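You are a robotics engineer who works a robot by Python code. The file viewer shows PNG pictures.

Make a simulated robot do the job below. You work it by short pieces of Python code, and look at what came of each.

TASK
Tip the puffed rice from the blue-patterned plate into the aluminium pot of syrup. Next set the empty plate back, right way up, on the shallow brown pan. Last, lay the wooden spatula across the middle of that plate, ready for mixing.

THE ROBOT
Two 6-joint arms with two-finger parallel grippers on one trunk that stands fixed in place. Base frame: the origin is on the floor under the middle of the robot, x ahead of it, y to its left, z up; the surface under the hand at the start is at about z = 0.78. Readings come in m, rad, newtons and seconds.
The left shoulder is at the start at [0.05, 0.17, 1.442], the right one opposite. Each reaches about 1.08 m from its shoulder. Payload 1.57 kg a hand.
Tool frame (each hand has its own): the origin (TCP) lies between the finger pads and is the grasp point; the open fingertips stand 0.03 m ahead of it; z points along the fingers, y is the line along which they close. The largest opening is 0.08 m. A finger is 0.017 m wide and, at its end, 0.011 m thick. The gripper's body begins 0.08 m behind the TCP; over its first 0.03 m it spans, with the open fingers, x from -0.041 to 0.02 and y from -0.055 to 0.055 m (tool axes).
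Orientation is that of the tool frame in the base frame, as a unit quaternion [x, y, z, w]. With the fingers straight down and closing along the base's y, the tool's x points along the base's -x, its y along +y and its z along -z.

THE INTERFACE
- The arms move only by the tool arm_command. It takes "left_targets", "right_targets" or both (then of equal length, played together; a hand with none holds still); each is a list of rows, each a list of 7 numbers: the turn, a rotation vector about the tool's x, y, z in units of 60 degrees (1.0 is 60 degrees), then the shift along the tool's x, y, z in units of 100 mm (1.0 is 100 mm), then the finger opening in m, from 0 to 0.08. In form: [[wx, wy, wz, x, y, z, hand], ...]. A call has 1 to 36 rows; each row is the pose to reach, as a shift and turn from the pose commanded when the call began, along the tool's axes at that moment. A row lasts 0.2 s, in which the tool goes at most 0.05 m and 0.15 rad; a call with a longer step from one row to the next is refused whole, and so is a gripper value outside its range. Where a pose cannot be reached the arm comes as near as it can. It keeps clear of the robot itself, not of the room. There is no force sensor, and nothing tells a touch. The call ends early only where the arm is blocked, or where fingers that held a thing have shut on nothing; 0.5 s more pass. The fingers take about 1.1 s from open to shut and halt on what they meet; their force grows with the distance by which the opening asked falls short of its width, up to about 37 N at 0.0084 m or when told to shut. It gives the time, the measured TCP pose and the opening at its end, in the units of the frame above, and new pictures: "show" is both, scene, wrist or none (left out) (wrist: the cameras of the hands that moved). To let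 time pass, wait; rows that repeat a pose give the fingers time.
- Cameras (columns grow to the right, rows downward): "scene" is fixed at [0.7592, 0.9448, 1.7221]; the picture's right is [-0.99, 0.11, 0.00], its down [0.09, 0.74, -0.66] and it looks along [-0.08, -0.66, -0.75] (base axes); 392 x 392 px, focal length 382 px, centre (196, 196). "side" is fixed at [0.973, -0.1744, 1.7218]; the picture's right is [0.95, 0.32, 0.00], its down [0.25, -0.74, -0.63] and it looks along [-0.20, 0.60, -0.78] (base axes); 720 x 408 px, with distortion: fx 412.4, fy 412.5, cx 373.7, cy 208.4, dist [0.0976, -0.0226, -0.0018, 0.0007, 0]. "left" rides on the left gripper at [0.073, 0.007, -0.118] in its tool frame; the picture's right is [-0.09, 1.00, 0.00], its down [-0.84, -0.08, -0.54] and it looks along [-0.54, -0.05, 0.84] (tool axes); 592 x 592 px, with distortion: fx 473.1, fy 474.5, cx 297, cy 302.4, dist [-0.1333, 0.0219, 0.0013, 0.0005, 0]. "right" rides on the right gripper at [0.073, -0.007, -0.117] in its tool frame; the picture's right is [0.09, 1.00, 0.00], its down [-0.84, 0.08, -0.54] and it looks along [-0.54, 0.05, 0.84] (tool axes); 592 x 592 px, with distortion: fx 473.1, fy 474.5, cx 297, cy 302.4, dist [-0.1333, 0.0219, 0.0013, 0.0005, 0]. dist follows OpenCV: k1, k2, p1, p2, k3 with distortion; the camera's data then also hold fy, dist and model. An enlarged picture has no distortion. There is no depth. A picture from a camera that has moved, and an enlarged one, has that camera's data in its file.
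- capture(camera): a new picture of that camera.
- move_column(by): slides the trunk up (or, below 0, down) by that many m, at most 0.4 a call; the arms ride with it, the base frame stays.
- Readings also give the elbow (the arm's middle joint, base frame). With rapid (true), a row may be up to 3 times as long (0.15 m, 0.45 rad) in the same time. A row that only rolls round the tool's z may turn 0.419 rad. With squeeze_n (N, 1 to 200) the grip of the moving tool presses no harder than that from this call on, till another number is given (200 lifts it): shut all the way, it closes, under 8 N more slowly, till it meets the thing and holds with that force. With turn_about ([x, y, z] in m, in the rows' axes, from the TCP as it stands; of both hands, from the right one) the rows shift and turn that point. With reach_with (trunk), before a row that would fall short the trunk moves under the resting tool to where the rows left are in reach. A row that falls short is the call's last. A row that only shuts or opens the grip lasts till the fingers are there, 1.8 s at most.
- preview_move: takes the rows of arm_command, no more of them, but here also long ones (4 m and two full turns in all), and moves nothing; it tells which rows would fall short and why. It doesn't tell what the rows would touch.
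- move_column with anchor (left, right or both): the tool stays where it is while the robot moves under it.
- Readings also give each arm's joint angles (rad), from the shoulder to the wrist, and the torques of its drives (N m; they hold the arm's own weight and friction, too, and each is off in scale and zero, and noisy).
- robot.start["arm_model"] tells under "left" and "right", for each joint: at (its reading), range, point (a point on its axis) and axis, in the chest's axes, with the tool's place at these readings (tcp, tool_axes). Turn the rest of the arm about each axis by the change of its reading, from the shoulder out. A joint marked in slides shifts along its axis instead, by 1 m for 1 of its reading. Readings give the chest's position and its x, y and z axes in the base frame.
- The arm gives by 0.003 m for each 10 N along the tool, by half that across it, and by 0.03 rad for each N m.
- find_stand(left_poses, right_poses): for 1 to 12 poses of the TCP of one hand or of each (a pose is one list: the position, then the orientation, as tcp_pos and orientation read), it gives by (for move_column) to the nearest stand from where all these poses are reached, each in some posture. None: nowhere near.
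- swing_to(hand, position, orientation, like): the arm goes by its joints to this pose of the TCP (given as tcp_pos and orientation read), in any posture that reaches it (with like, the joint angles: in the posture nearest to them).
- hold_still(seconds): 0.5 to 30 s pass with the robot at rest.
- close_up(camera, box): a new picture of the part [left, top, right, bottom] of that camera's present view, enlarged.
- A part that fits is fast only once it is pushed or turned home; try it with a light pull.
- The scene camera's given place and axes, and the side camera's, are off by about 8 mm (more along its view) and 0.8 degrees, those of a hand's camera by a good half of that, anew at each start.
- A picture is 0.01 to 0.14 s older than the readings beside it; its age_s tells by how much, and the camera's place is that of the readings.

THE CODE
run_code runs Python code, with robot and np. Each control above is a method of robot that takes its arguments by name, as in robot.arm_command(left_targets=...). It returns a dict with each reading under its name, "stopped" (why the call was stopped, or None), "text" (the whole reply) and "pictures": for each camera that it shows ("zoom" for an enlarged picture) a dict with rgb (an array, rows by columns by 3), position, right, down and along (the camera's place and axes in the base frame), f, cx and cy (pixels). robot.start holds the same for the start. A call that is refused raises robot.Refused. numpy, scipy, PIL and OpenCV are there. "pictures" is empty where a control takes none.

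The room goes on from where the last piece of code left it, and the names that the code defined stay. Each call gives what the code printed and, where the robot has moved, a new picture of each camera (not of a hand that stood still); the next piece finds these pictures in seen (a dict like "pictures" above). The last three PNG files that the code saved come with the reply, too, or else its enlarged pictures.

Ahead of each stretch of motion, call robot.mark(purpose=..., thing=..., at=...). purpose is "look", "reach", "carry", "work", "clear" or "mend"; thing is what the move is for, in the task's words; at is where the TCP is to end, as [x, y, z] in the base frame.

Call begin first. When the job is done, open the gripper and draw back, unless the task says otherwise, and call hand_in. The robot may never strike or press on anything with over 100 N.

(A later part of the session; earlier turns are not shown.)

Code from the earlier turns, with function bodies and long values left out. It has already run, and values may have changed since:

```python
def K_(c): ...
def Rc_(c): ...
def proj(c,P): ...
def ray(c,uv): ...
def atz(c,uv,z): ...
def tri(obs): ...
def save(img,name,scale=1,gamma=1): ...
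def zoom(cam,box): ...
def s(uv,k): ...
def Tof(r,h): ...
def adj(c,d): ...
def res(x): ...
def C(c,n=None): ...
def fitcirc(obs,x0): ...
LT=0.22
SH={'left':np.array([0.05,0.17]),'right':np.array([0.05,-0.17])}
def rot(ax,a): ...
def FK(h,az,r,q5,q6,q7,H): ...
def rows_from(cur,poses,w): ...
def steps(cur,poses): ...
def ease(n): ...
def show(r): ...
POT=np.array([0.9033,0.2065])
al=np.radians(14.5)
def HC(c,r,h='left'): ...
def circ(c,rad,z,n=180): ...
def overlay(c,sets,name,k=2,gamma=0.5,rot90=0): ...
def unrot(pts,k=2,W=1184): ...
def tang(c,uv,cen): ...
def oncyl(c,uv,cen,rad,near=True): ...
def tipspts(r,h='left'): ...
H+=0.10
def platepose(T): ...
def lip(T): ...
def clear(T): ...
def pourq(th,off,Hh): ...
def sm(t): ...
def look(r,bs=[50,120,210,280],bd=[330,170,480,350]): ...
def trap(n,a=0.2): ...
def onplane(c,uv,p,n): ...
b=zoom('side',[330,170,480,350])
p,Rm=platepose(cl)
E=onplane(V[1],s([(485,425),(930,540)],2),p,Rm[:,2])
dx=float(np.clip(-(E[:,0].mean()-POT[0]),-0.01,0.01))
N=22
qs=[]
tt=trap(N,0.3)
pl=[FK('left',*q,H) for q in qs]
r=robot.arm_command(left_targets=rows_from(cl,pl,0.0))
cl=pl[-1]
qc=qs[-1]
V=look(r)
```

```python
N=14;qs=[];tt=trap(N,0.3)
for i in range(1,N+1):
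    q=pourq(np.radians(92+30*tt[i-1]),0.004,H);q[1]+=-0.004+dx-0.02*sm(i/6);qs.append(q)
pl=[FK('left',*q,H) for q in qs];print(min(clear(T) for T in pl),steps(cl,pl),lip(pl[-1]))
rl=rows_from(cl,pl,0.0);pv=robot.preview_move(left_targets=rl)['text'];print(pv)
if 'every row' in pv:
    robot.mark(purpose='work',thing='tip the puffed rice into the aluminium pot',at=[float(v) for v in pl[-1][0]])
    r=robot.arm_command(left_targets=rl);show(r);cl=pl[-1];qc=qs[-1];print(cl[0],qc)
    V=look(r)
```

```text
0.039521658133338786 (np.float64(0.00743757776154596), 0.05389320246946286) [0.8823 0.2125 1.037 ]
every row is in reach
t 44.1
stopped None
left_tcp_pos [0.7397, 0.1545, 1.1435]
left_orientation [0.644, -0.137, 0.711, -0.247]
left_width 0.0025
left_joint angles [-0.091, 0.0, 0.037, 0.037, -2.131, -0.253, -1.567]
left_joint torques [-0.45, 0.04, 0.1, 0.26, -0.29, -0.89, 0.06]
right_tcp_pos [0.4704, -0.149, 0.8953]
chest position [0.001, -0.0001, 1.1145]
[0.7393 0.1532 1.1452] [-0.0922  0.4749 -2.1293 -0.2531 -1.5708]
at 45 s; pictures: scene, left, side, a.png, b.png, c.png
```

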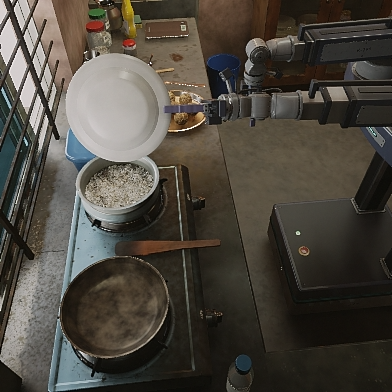

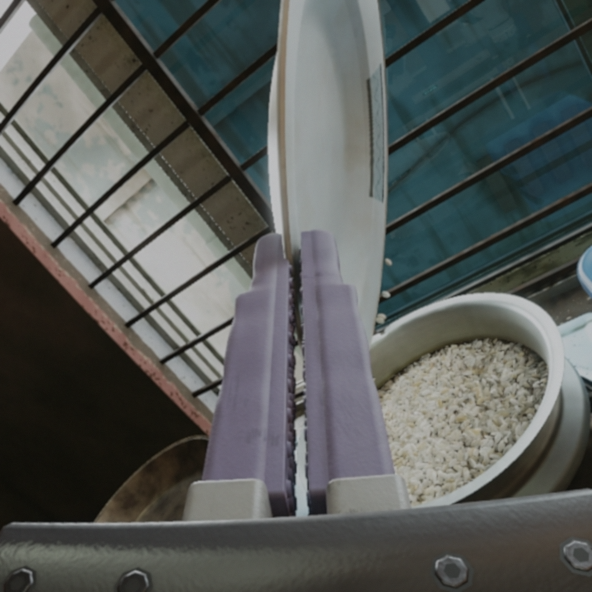

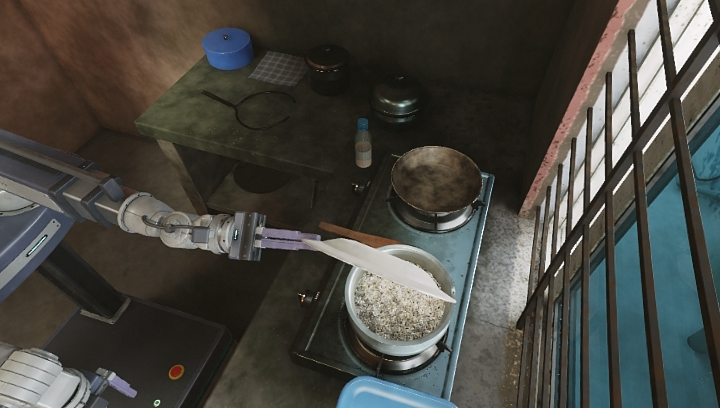

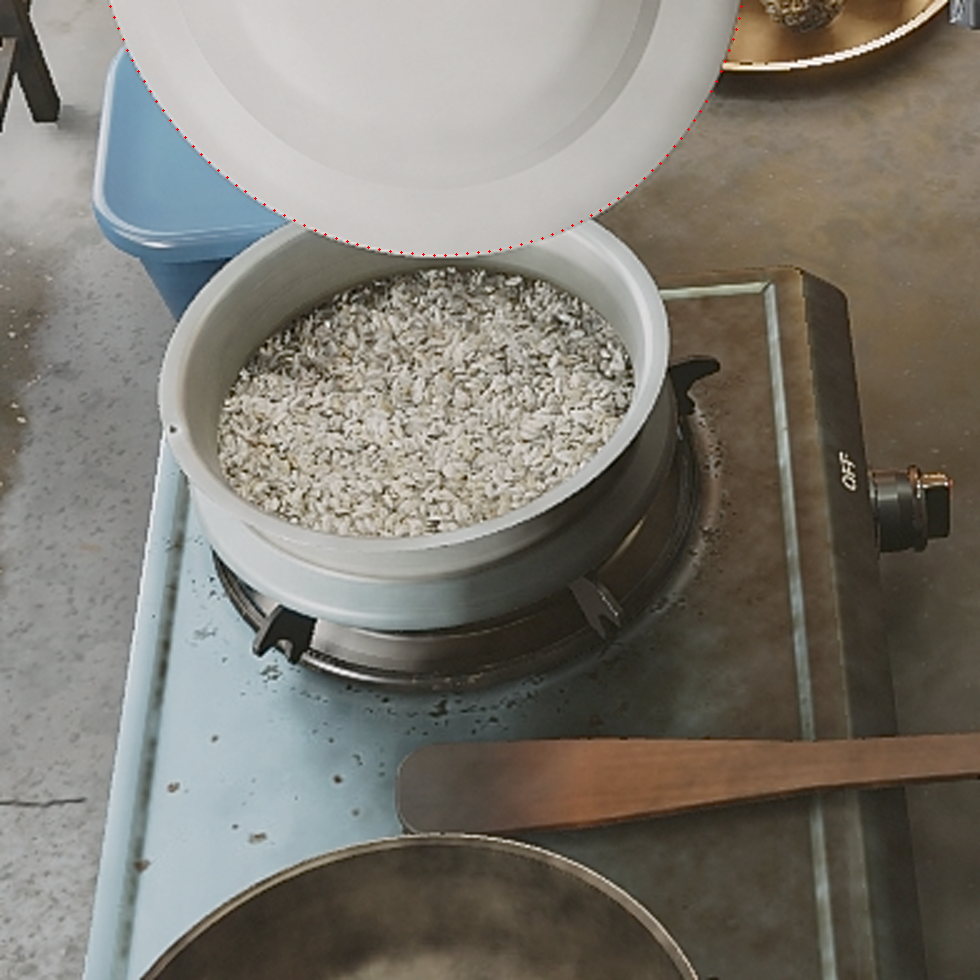

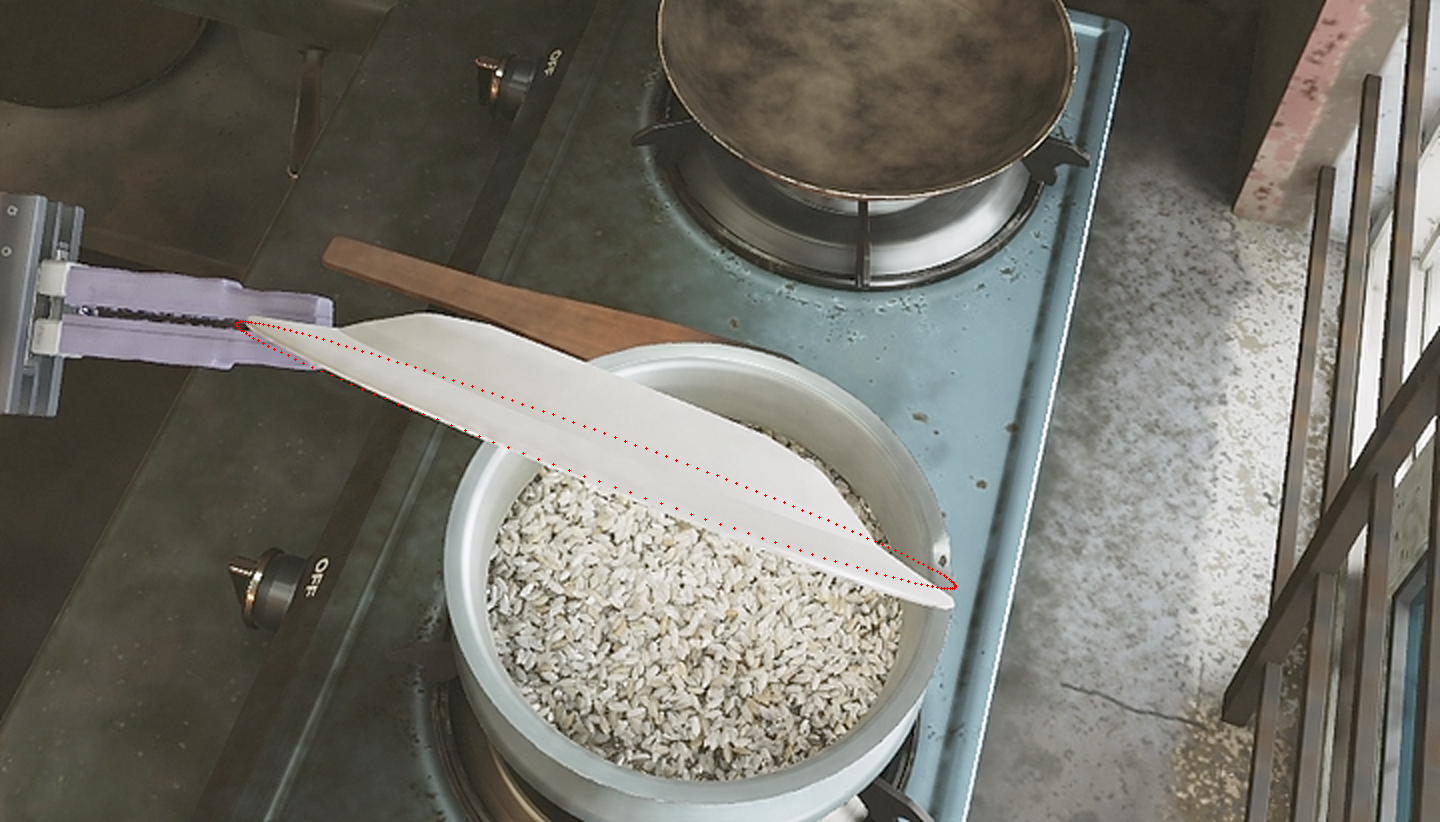

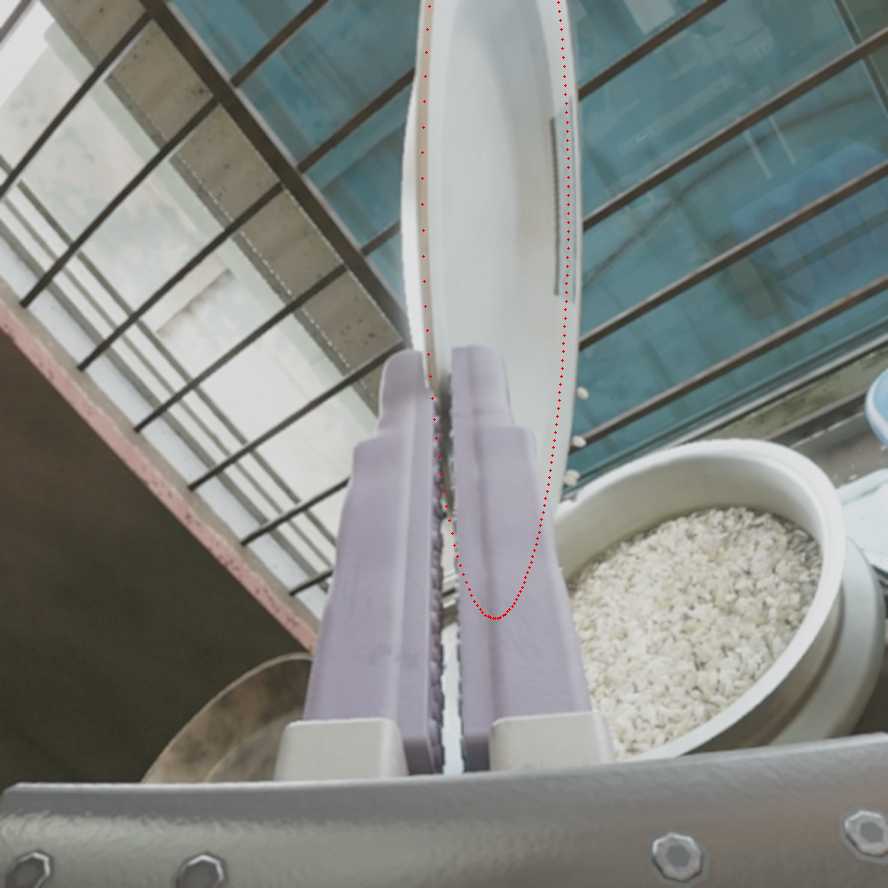

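```python
z=zoom('left',[300,220,460,380]);save(z['rgb'],'a.png',1.5,0.6)
```

```text
at 45 s; pictures: a.png
```

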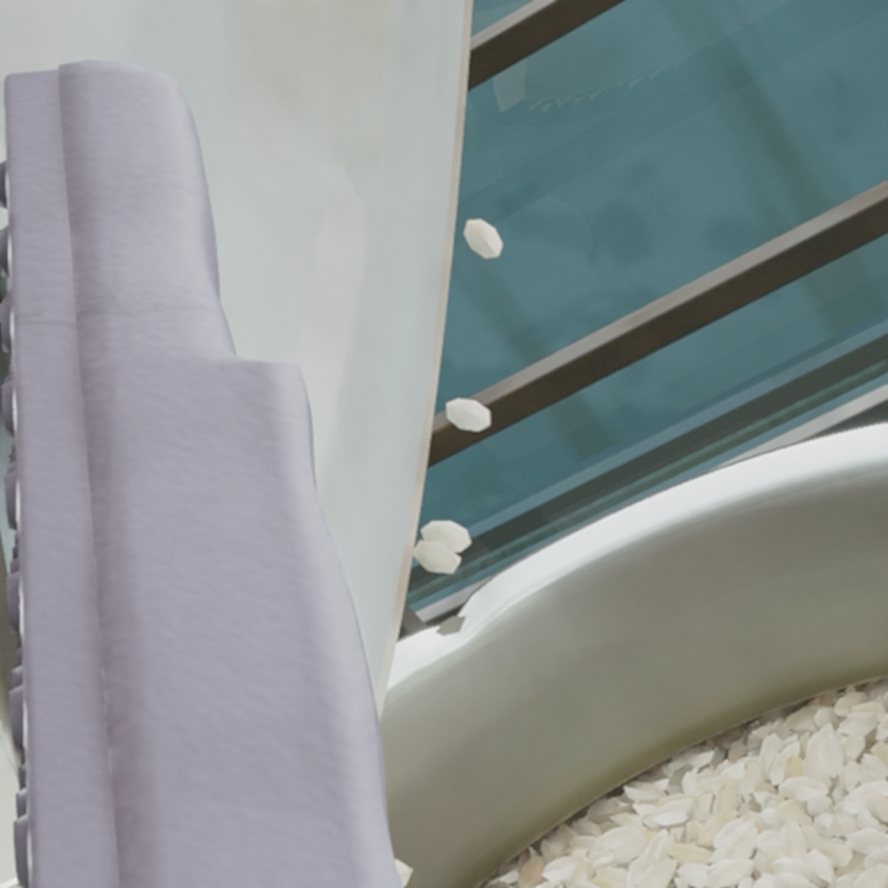

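```python
N=8;qs=[];tt=trap(N,0.35)
for i in range(1,N+1):
    q=pourq(np.radians(122+20*tt[i-1]),0.004,H);q[1]+=-0.004+dx-0.02;qs.append(q)
pl=[FK('left',*q,H) for q in qs];print(min(clear(T) for T in pl),steps(cl,pl),lip(pl[-1]))
rl=rows_from(cl,pl,0.0);pv=robot.preview_move(left_targets=rl)['text'];print(pv)
if 'every row' in pv:
    robot.mark(purpose='work',thing='tip the puffed rice into the aluminium pot',at=[float(v) for v in pl[-1][0]])
    r=robot.arm_command(left_targets=rl);show(r);cl=pl[-1];qc=qs[-1];print(cl[0],qc)
    z=zoom('left',[260,200,500,440]);save(z['rgb'],'a.png',1.5,0.6)
    Sa=zoom('scene',[105,190,230,315]);Sb=zoom('side',[305,205,425,270]);Sa=C(Sa,'scene');Sb=C(Sb,'side')
    save(Sa['rgb'],'b.png',3,0.6);save(Sb['rgb'],'c.png',2,0.6)
```

```text
0.07544779436146735 (np.float64(0.0063878808633861415), 0.06712097417166782) [0.8825 0.2129 1.0825]
every row is in reach
t 46.8
stopped None
left_tcp_pos [0.7358, 0.1267, 1.1574]
left_orientation [0.58, -0.26, 0.689, -0.348]
left_width 0.0025
left_joint angles [-0.113, 0.0, 0.037, 0.037, -2.466, -0.251, -1.58]
left_joint torques [-0.69, 0.04, -0.09, -0.12, -0.23, -1.28, 0.04]
right_tcp_pos [0.4704, -0.1491, 0.8953]
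chest position [0.001, -0.0001, 1.1145]
[0.7343 0.1246 1.1594] [-0.1157  0.472  -2.4784 -0.2531 -1.5708]
at 48 s; pictures: scene, left, side, a.png, b.png, c.png
```

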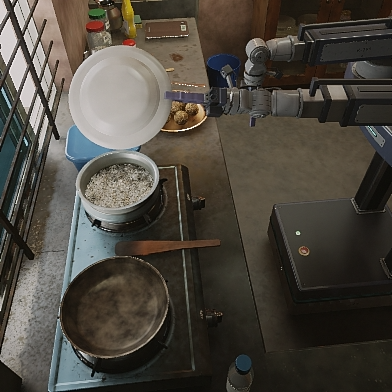

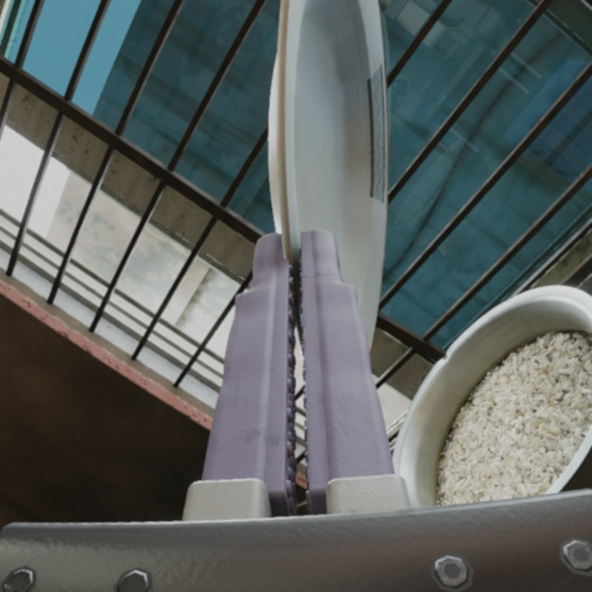

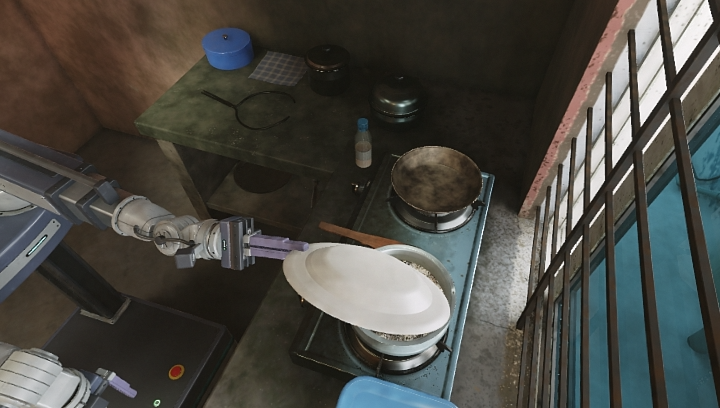

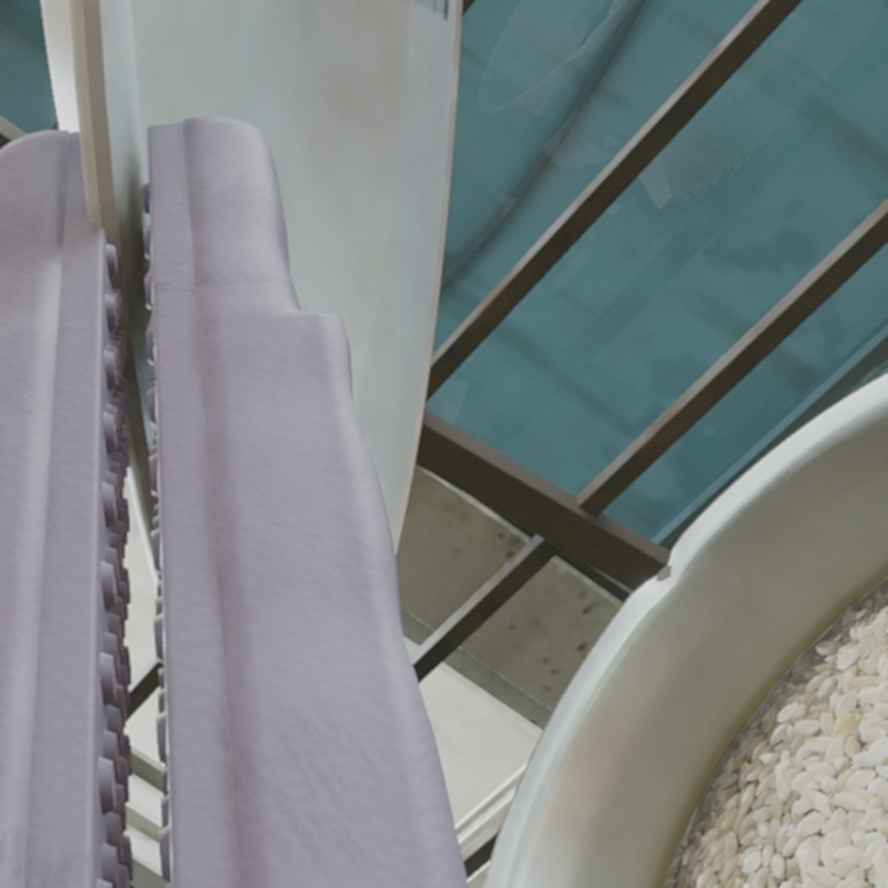

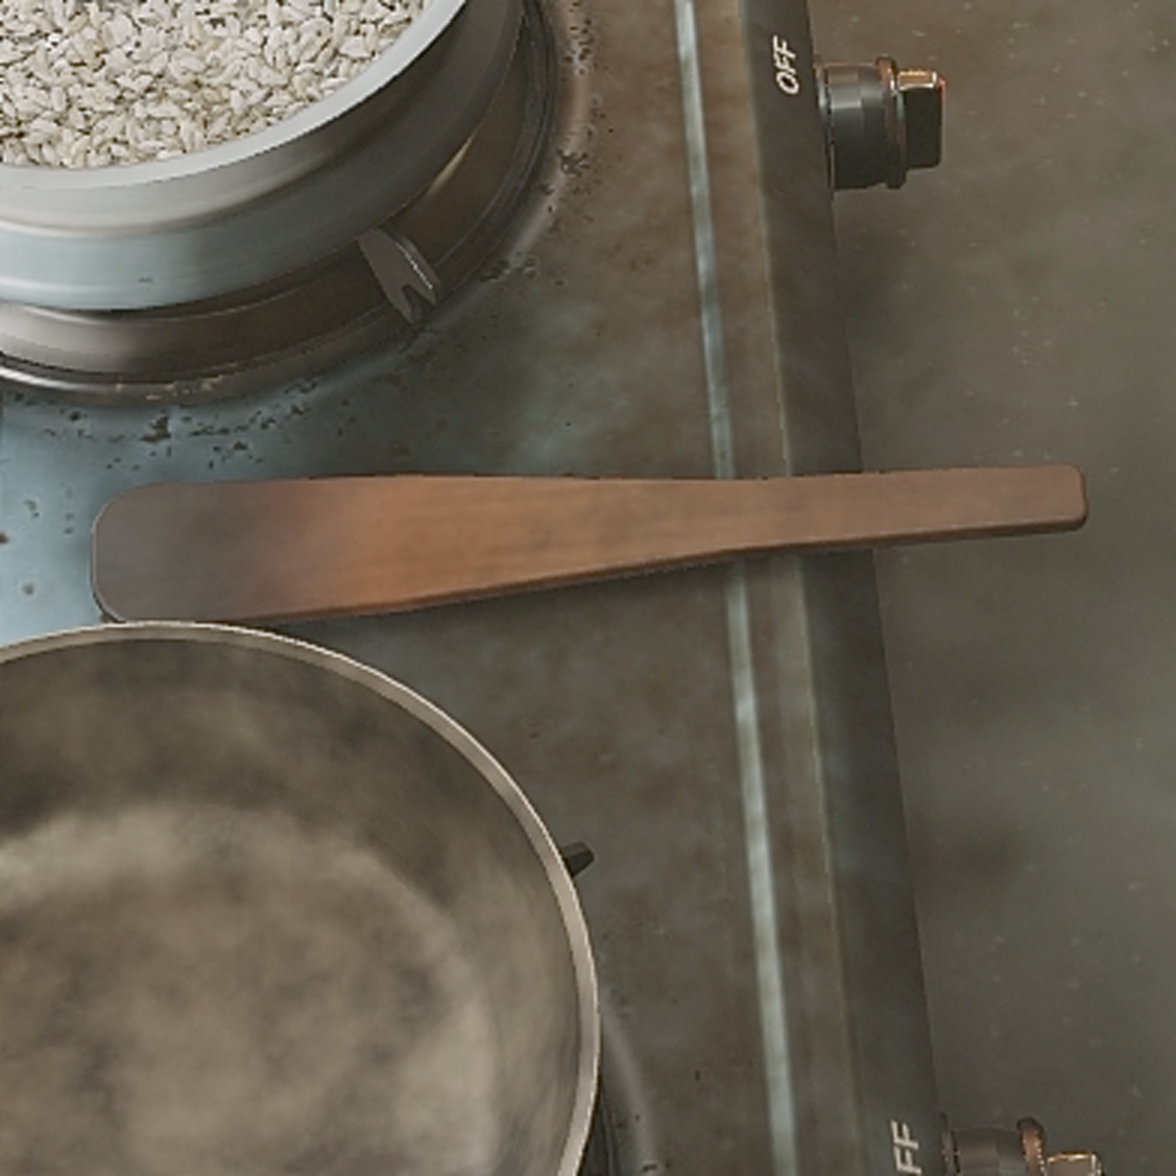

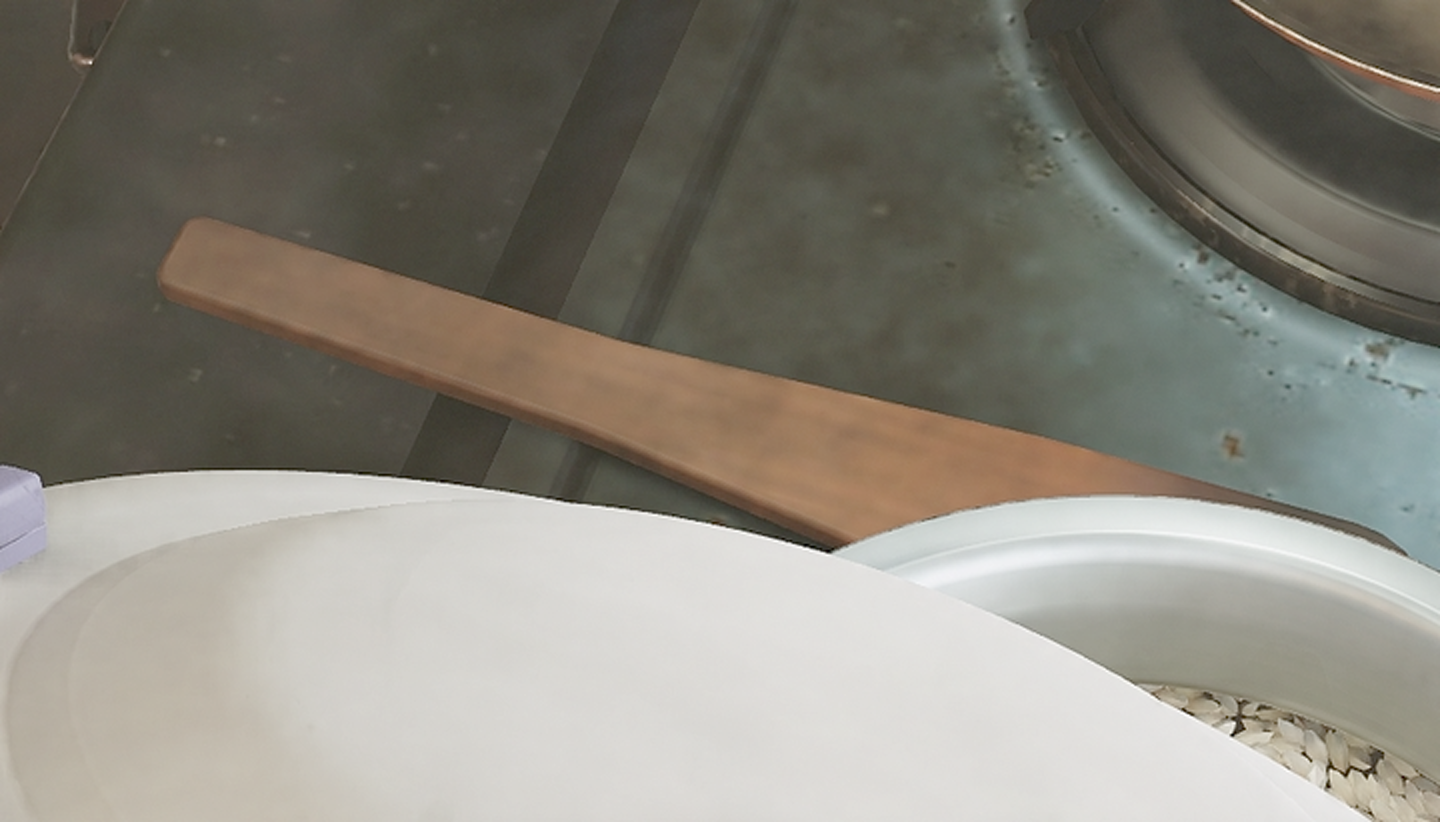

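```python
PAN=np.array([0.9008,0.5527]);azN=np.arctan2(*(PAN-SH['left'])[::-1]);rN=np.linalg.norm(PAN-SH['left'])
al2=al+0.012
qB=np.array([azN,rN-0.1165-0.028-LT*np.cos(al2),0,-al2,-np.pi/2])
q0=pourq(0,0.004,H);N=32;tt=np.r_[trap(28,0.25),np.ones(4)];qs=[]
for i in range(1,N+1):
    q=pourq(np.radians(142*(1-tt[i-1])),0.004,H);q[1]+=(-0.004+dx-0.02)*(1-sm(i/10))
    qs.append(q+(qB-q0)*sm((i-18)/(N-18)))
pl=[FK('left',*q,H) for q in qs];cc=[round(clear(T),3) for T in pl];print(np.array(cc),steps(cl,pl),platepose(pl[-1])[0])
rl=rows_from(cl,pl,0.0);pv=robot.preview_move(left_targets=rl)['text'];print(pv)
if 'every row' in pv and min(cc)>0.018:
    robot.mark(purpose='carry',thing='empty plate back onto the shallow brown pan',at=[float(v) for v in pl[-1][0]-[0,0,0.095]])
    r=robot.arm_command(left_targets=rl);show(r);cl=pl[-1];qc=qs[-1];print(cl[0],qc)
    V=look(r,[25,215,195,385],[370,100,510,240])
```

```text
[0.114 0.112 0.107 0.101 0.093 0.084 0.074 0.064 0.056 0.048 0.042 0.036 0.031 0.028 0.026 0.025 0.026 0.028 0.028 0.025 0.025 0.029 0.036 0.049
 0.063 0.074 0.084 0.095 0.107 0.117 0.124 0.126] (np.float64(0.01976254114664143), 0.12171831987211262) [0.8939 0.5496 1.0528]
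every row is in reach
t 54.9
stopped None
left_tcp_pos [0.7691, 0.4939, 1.0567]
left_orientation [0.432, 0.667, 0.511, 0.328]
left_width 0.0025
left_joint angles [0.422, 0.0, 0.087, 0.087, -0.009, -0.265, -1.566]
left_joint torques [0.2, 0.04, 0.68, 0.67, 0.09, 1.43, -0.07]
right_tcp_pos [0.4704, -0.1486, 0.8954]
chest position [0.001, 0.0004, 1.1145]
[0.769  0.4934 1.0584] [ 0.4227  0.5761  0.     -0.2651 -1.5708]
at 55 s; pictures: scene, left, side, a.png, b.png, c.png
```

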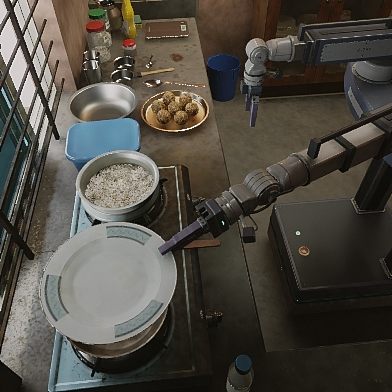

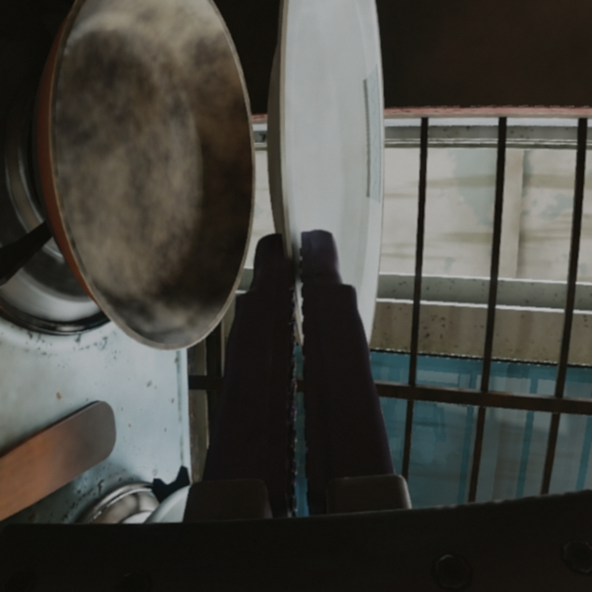

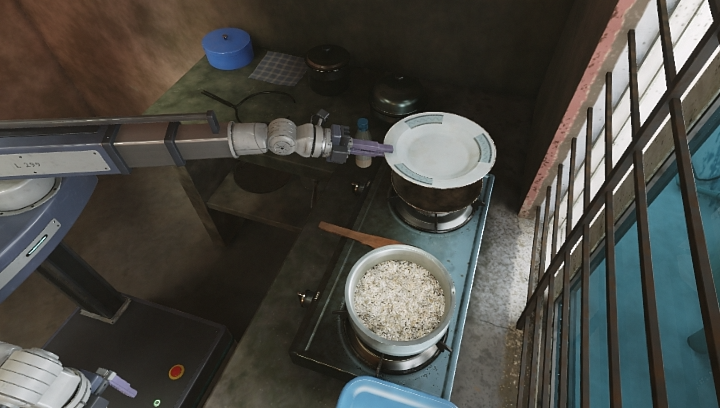

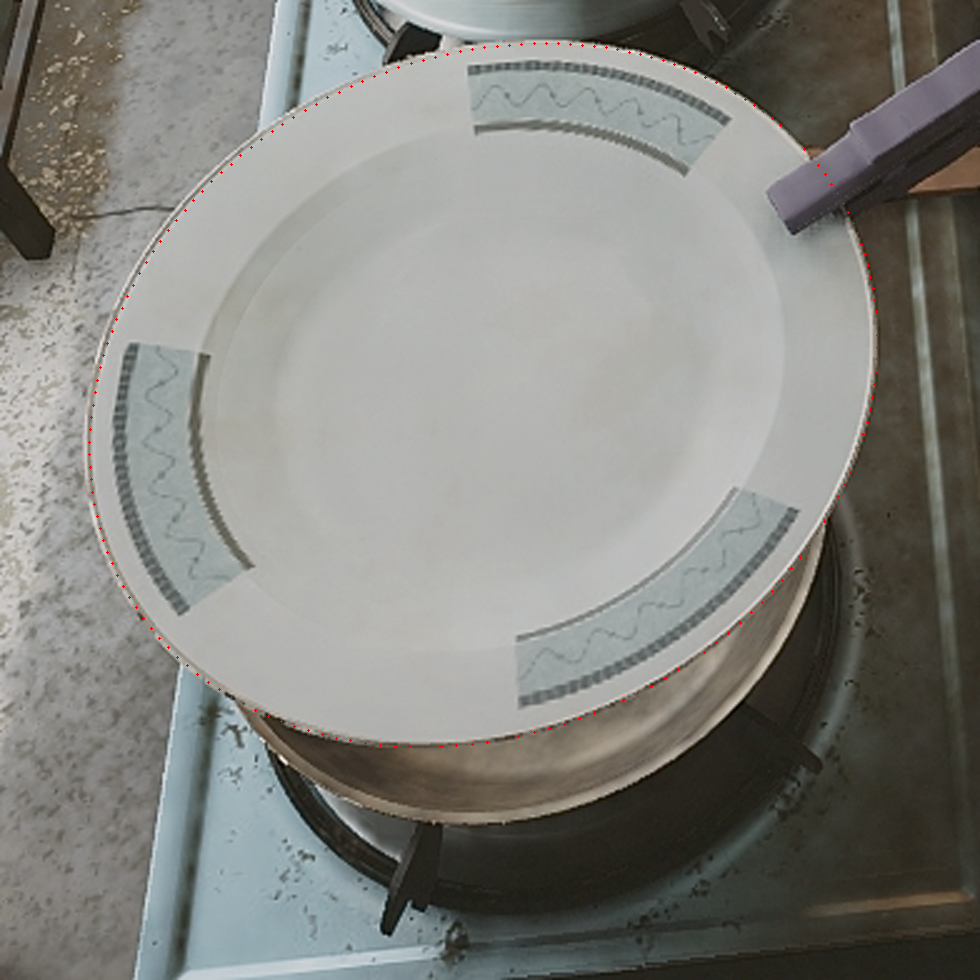

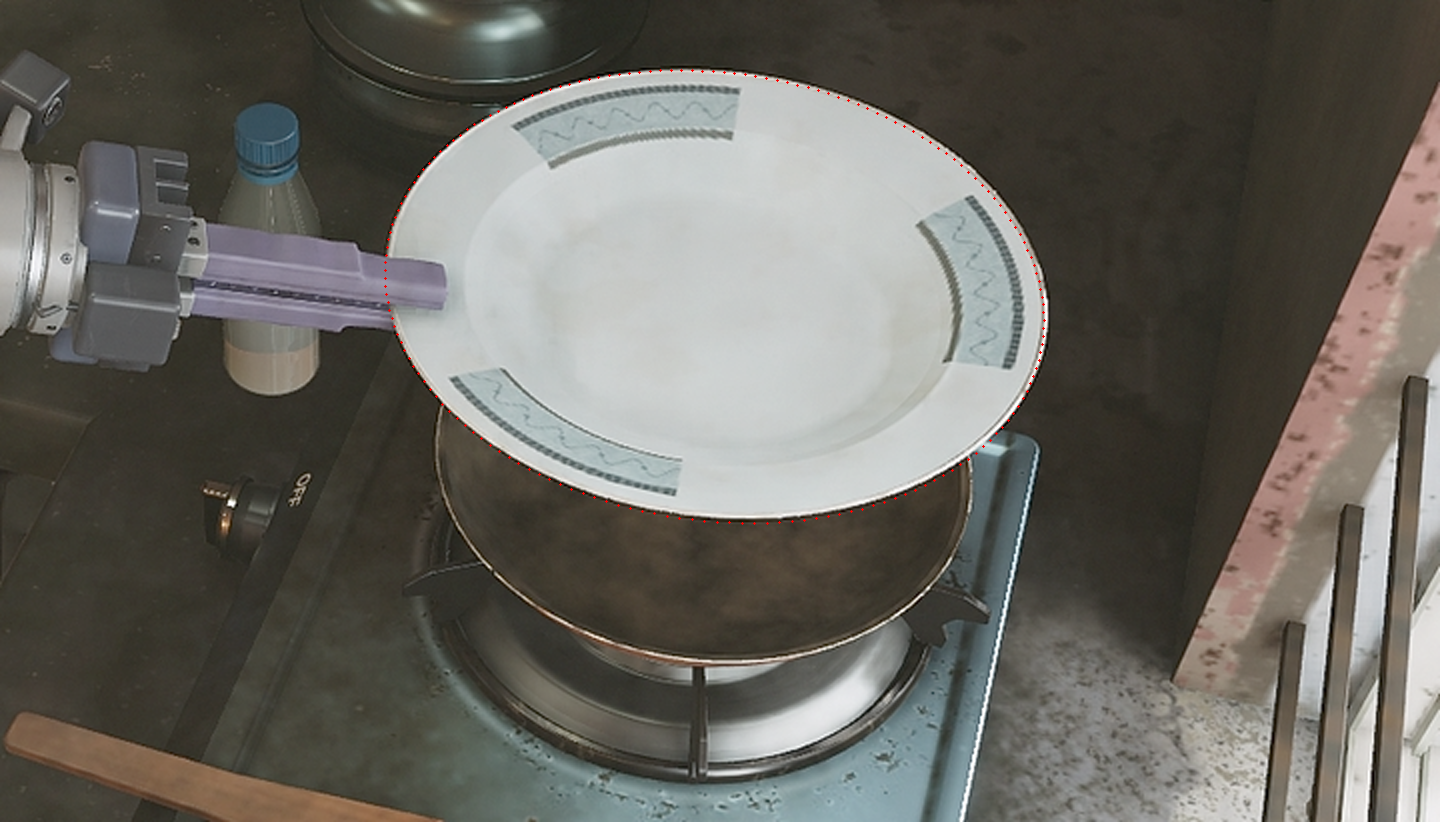

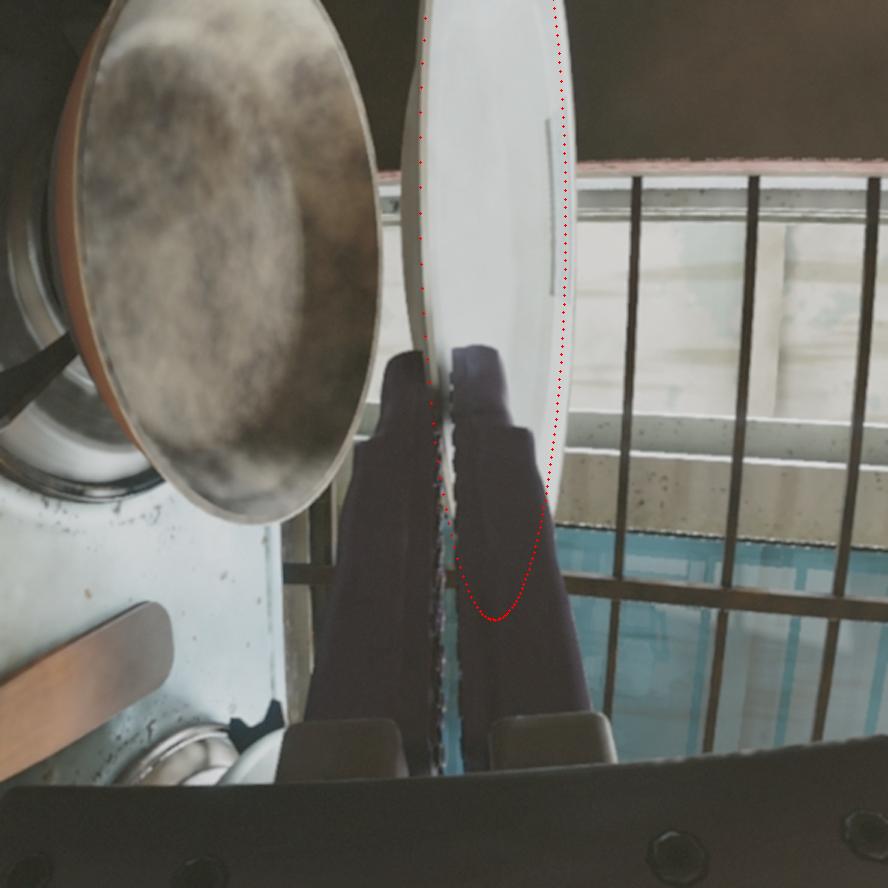

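```python
r=robot.move_column(by=-0.0955);show(r);H-=0.0955;cl=FK('left',*qc,H)
V=look(r,[40,230,200,390],[370,120,510,260])
print('spat',atz(Sa,s([(1080,466),(1087,518),(725,480),(728,551),(560,477),(570,575),(400,476),(410,599),(92,555),(150,485)],3),0.873))
print(tri([(Sa,s((1084,492),3)),(Sb,s((174,247),2))]))
print('spat side',atz(Sb,s([(158,275),(190,218),(620,341),(570,425),(850,537),(900,403),(1040,434)],2),0.873))
```

```text
t 56.5
stopped None
left_tcp_pos [0.7688, 0.4942, 0.9633]
left_orientation [0.433, 0.665, 0.513, 0.328]
left_width 0.0025
left_joint angles [0.422, 0.0, 0.087, 0.087, -0.002, -0.262, -1.574]
left_joint torques [-0.24, 0.04, -0.97, -1.2, -0.01, 1.03, 0.12]
right_tcp_pos [0.4701, -0.148, 0.7989]
chest position [-0.0006, -0.0003, 1.0188]
spat [[0.6464 0.3631 0.873 ]
 [0.6469 0.3806 0.873 ]
 [0.746  0.3577 0.873 ]
 [0.7469 0.3814 0.873 ]
 [0.792  0.352  0.873 ]
 [0.7907 0.3848 0.873 ]
 [0.8367 0.3471 0.873 ]
 [0.8346 0.3881 0.873 ]
 [0.9218 0.3649 0.873 ]
 [0.9066 0.3431 0.873 ]]
(array([0.6471, 0.373 , 0.8744]), [np.float64(0.0003566922905140438), np.float64(0.00035669229051388544)])
spat side [[0.6466 0.3661 0.873 ]
 [0.6471 0.3821 0.873 ]
 [0.7454 0.3807 0.873 ]
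 [0.7428 0.3574 0.873 ]
 [0.8065 0.3495 0.873 ]
 [0.806  0.3842 0.873 ]
 [0.8359 0.3859 0.873 ]]
at 57 s; pictures: scene, right, left, side, a.png, b.png, c.png
```

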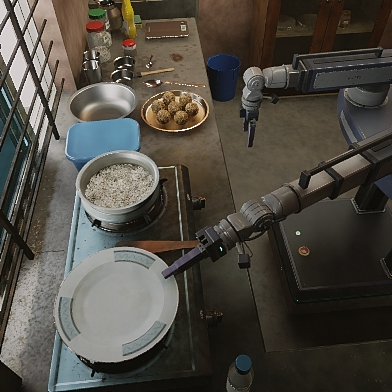

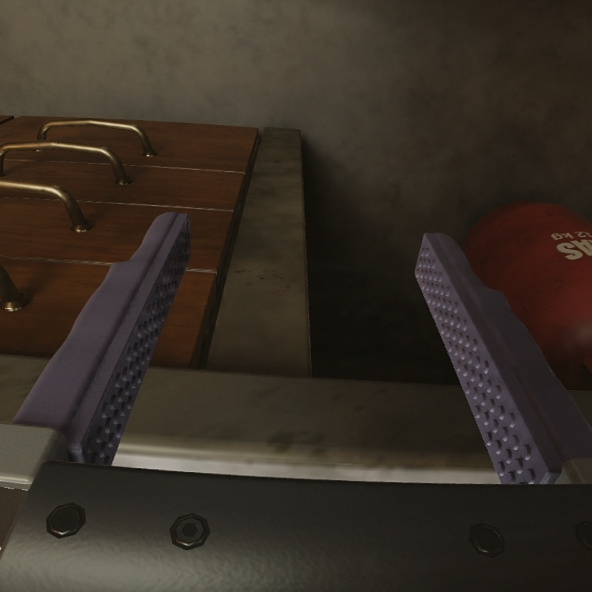

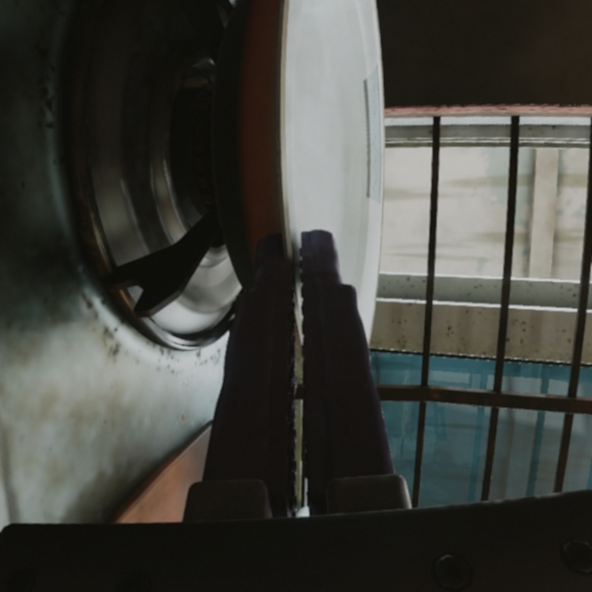

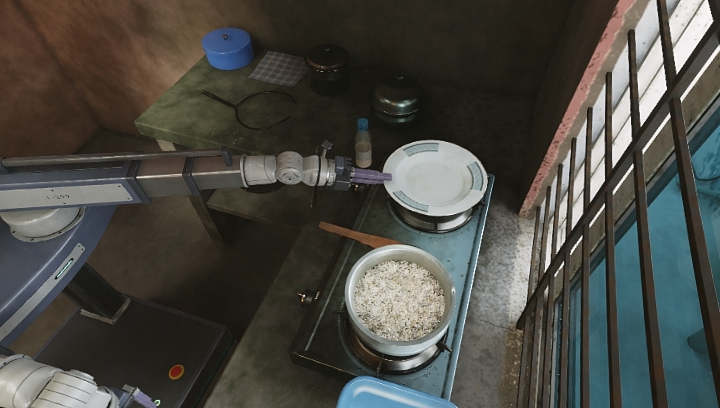

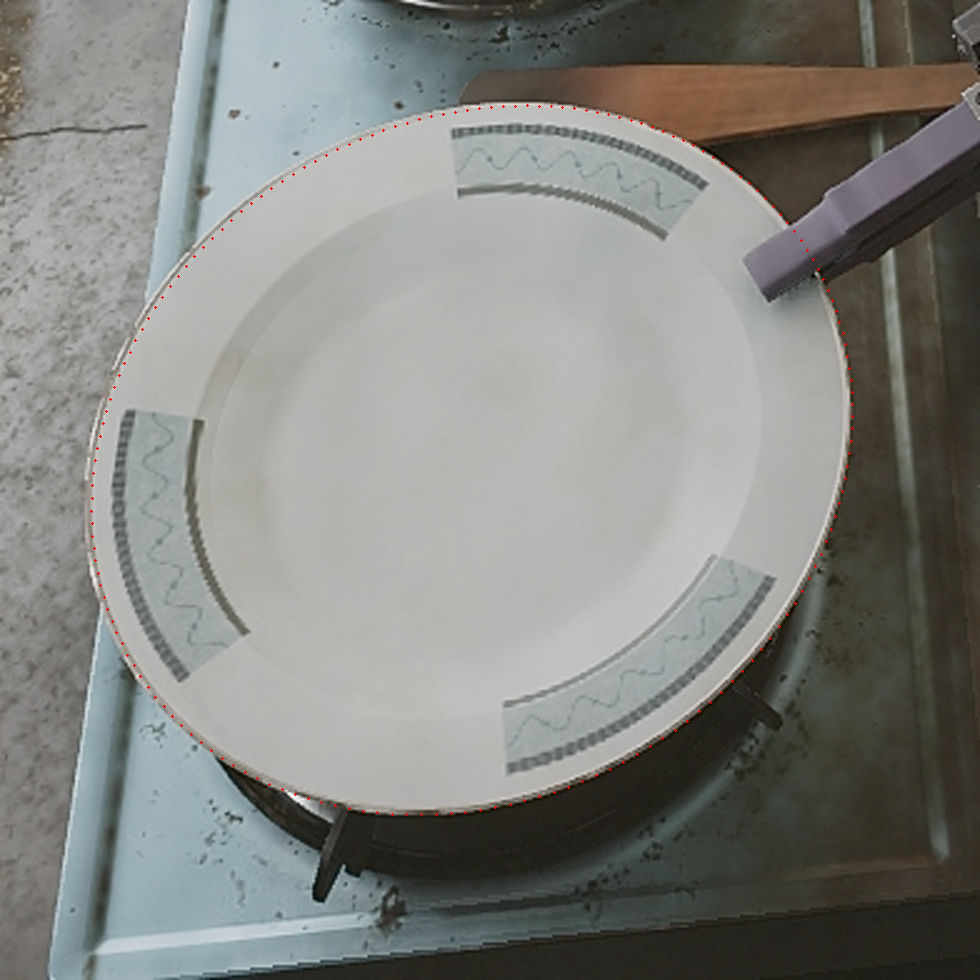

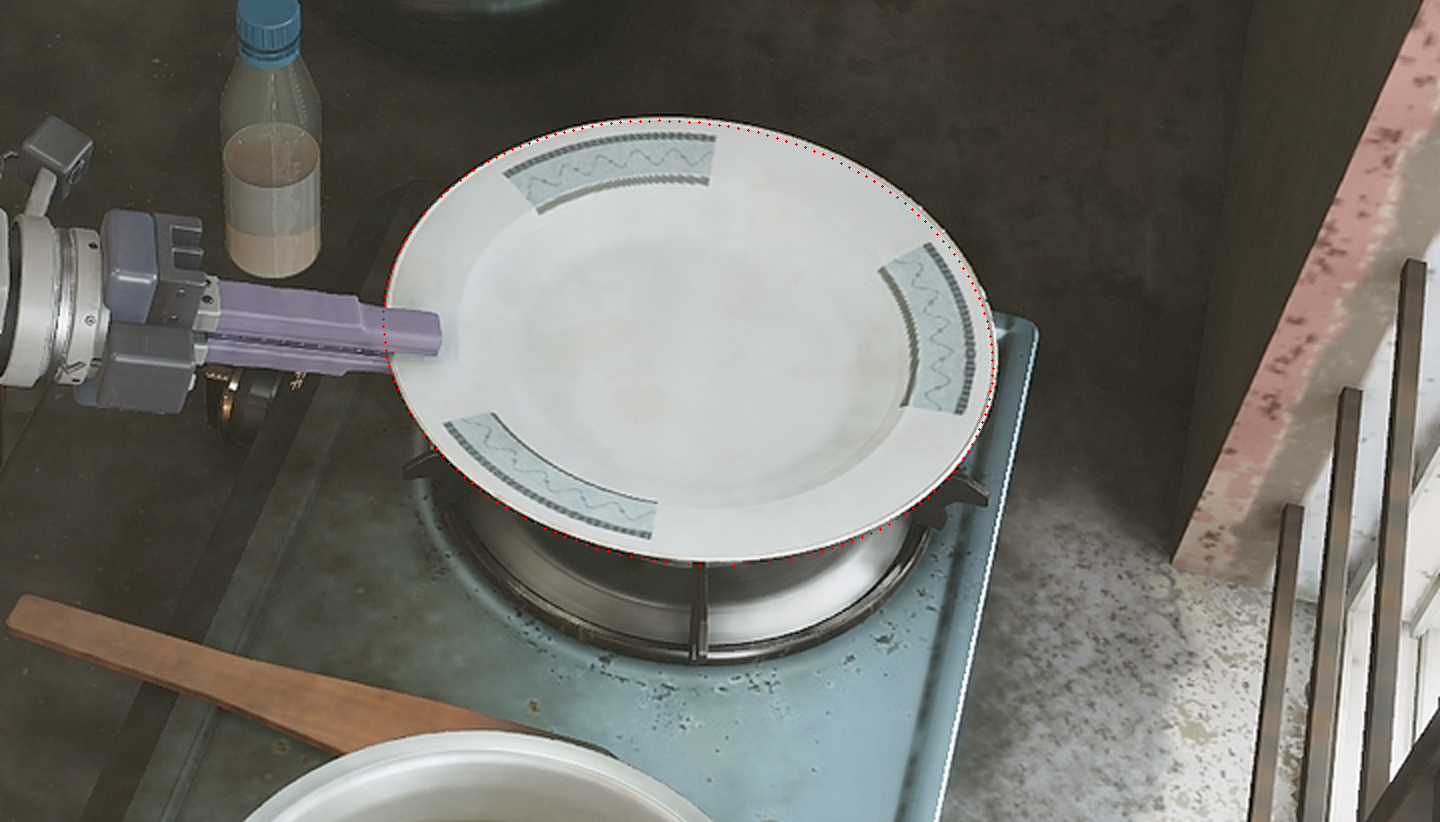

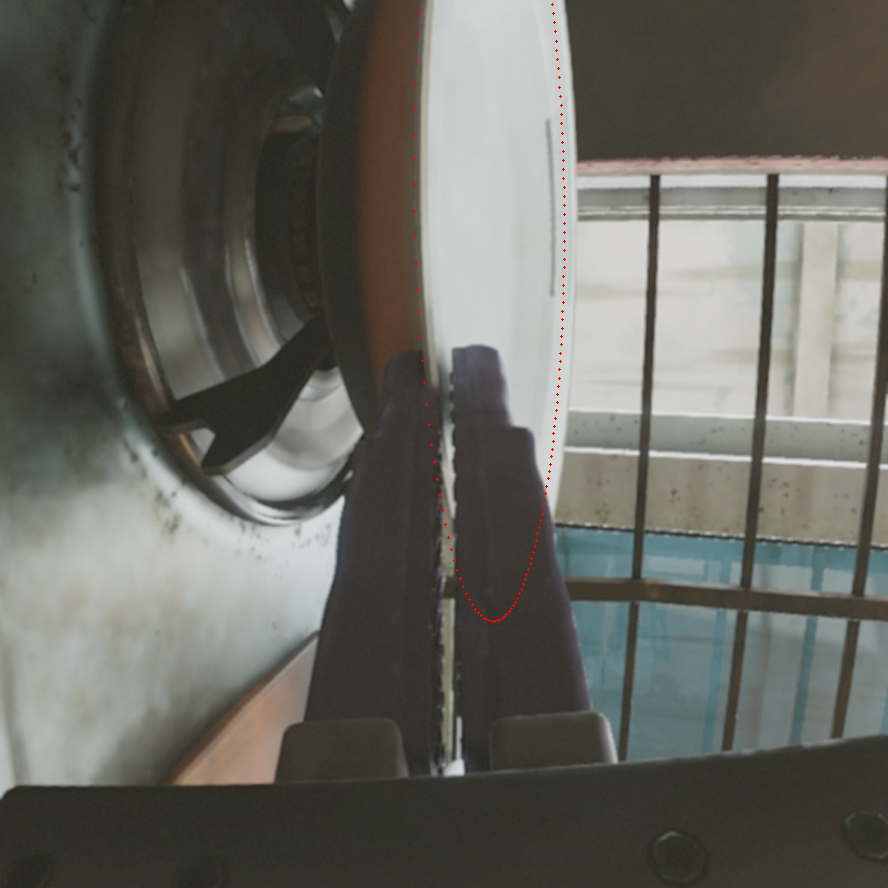

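```python
qW=qc.copy();qW[1]-=0.055
e=np.r_[0,ease(5)]
pl=[FK('left',*(qc+(qW-qc)*u),H) for u in e]
robot.mark(purpose='clear',thing='blue-patterned plate',at=[float(v) for v in pl[-1][0]])
r=robot.arm_command(left_targets=rows_from(cl,pl,0.034));show(r);cl=pl[-1];qc=qW
a=C(zoom('scene',[40,230,200,390]),'scene');b=C(zoom('side',[370,120,510,260]),'side');L6=HC(robot.capture(camera='left')['pictures']['left'],r)
overlay(a,[],'a.png',2.5);overlay(b,[],'b.png',1.7);overlay(L6,[],'c.png',1.5,rot90=1)
```

```text
t 58.9
stopped None
left_tcp_pos [0.7195, 0.4716, 0.9622]
left_orientation [0.432, 0.665, 0.512, 0.329]
left_width 0.0344
left_joint angles [0.422, 0.0, 0.061, 0.061, 0.002, -0.26, -1.576]
left_joint torques [-0.36, 0.04, 0.28, 0.28, 0.03, 0.88, -0.04]
right_tcp_pos [0.4701, -0.1479, 0.7989]
chest position [-0.0008, -0.0003, 1.0187]
at 59 s; pictures: scene, left, side, a.png, b.png, c.png
```

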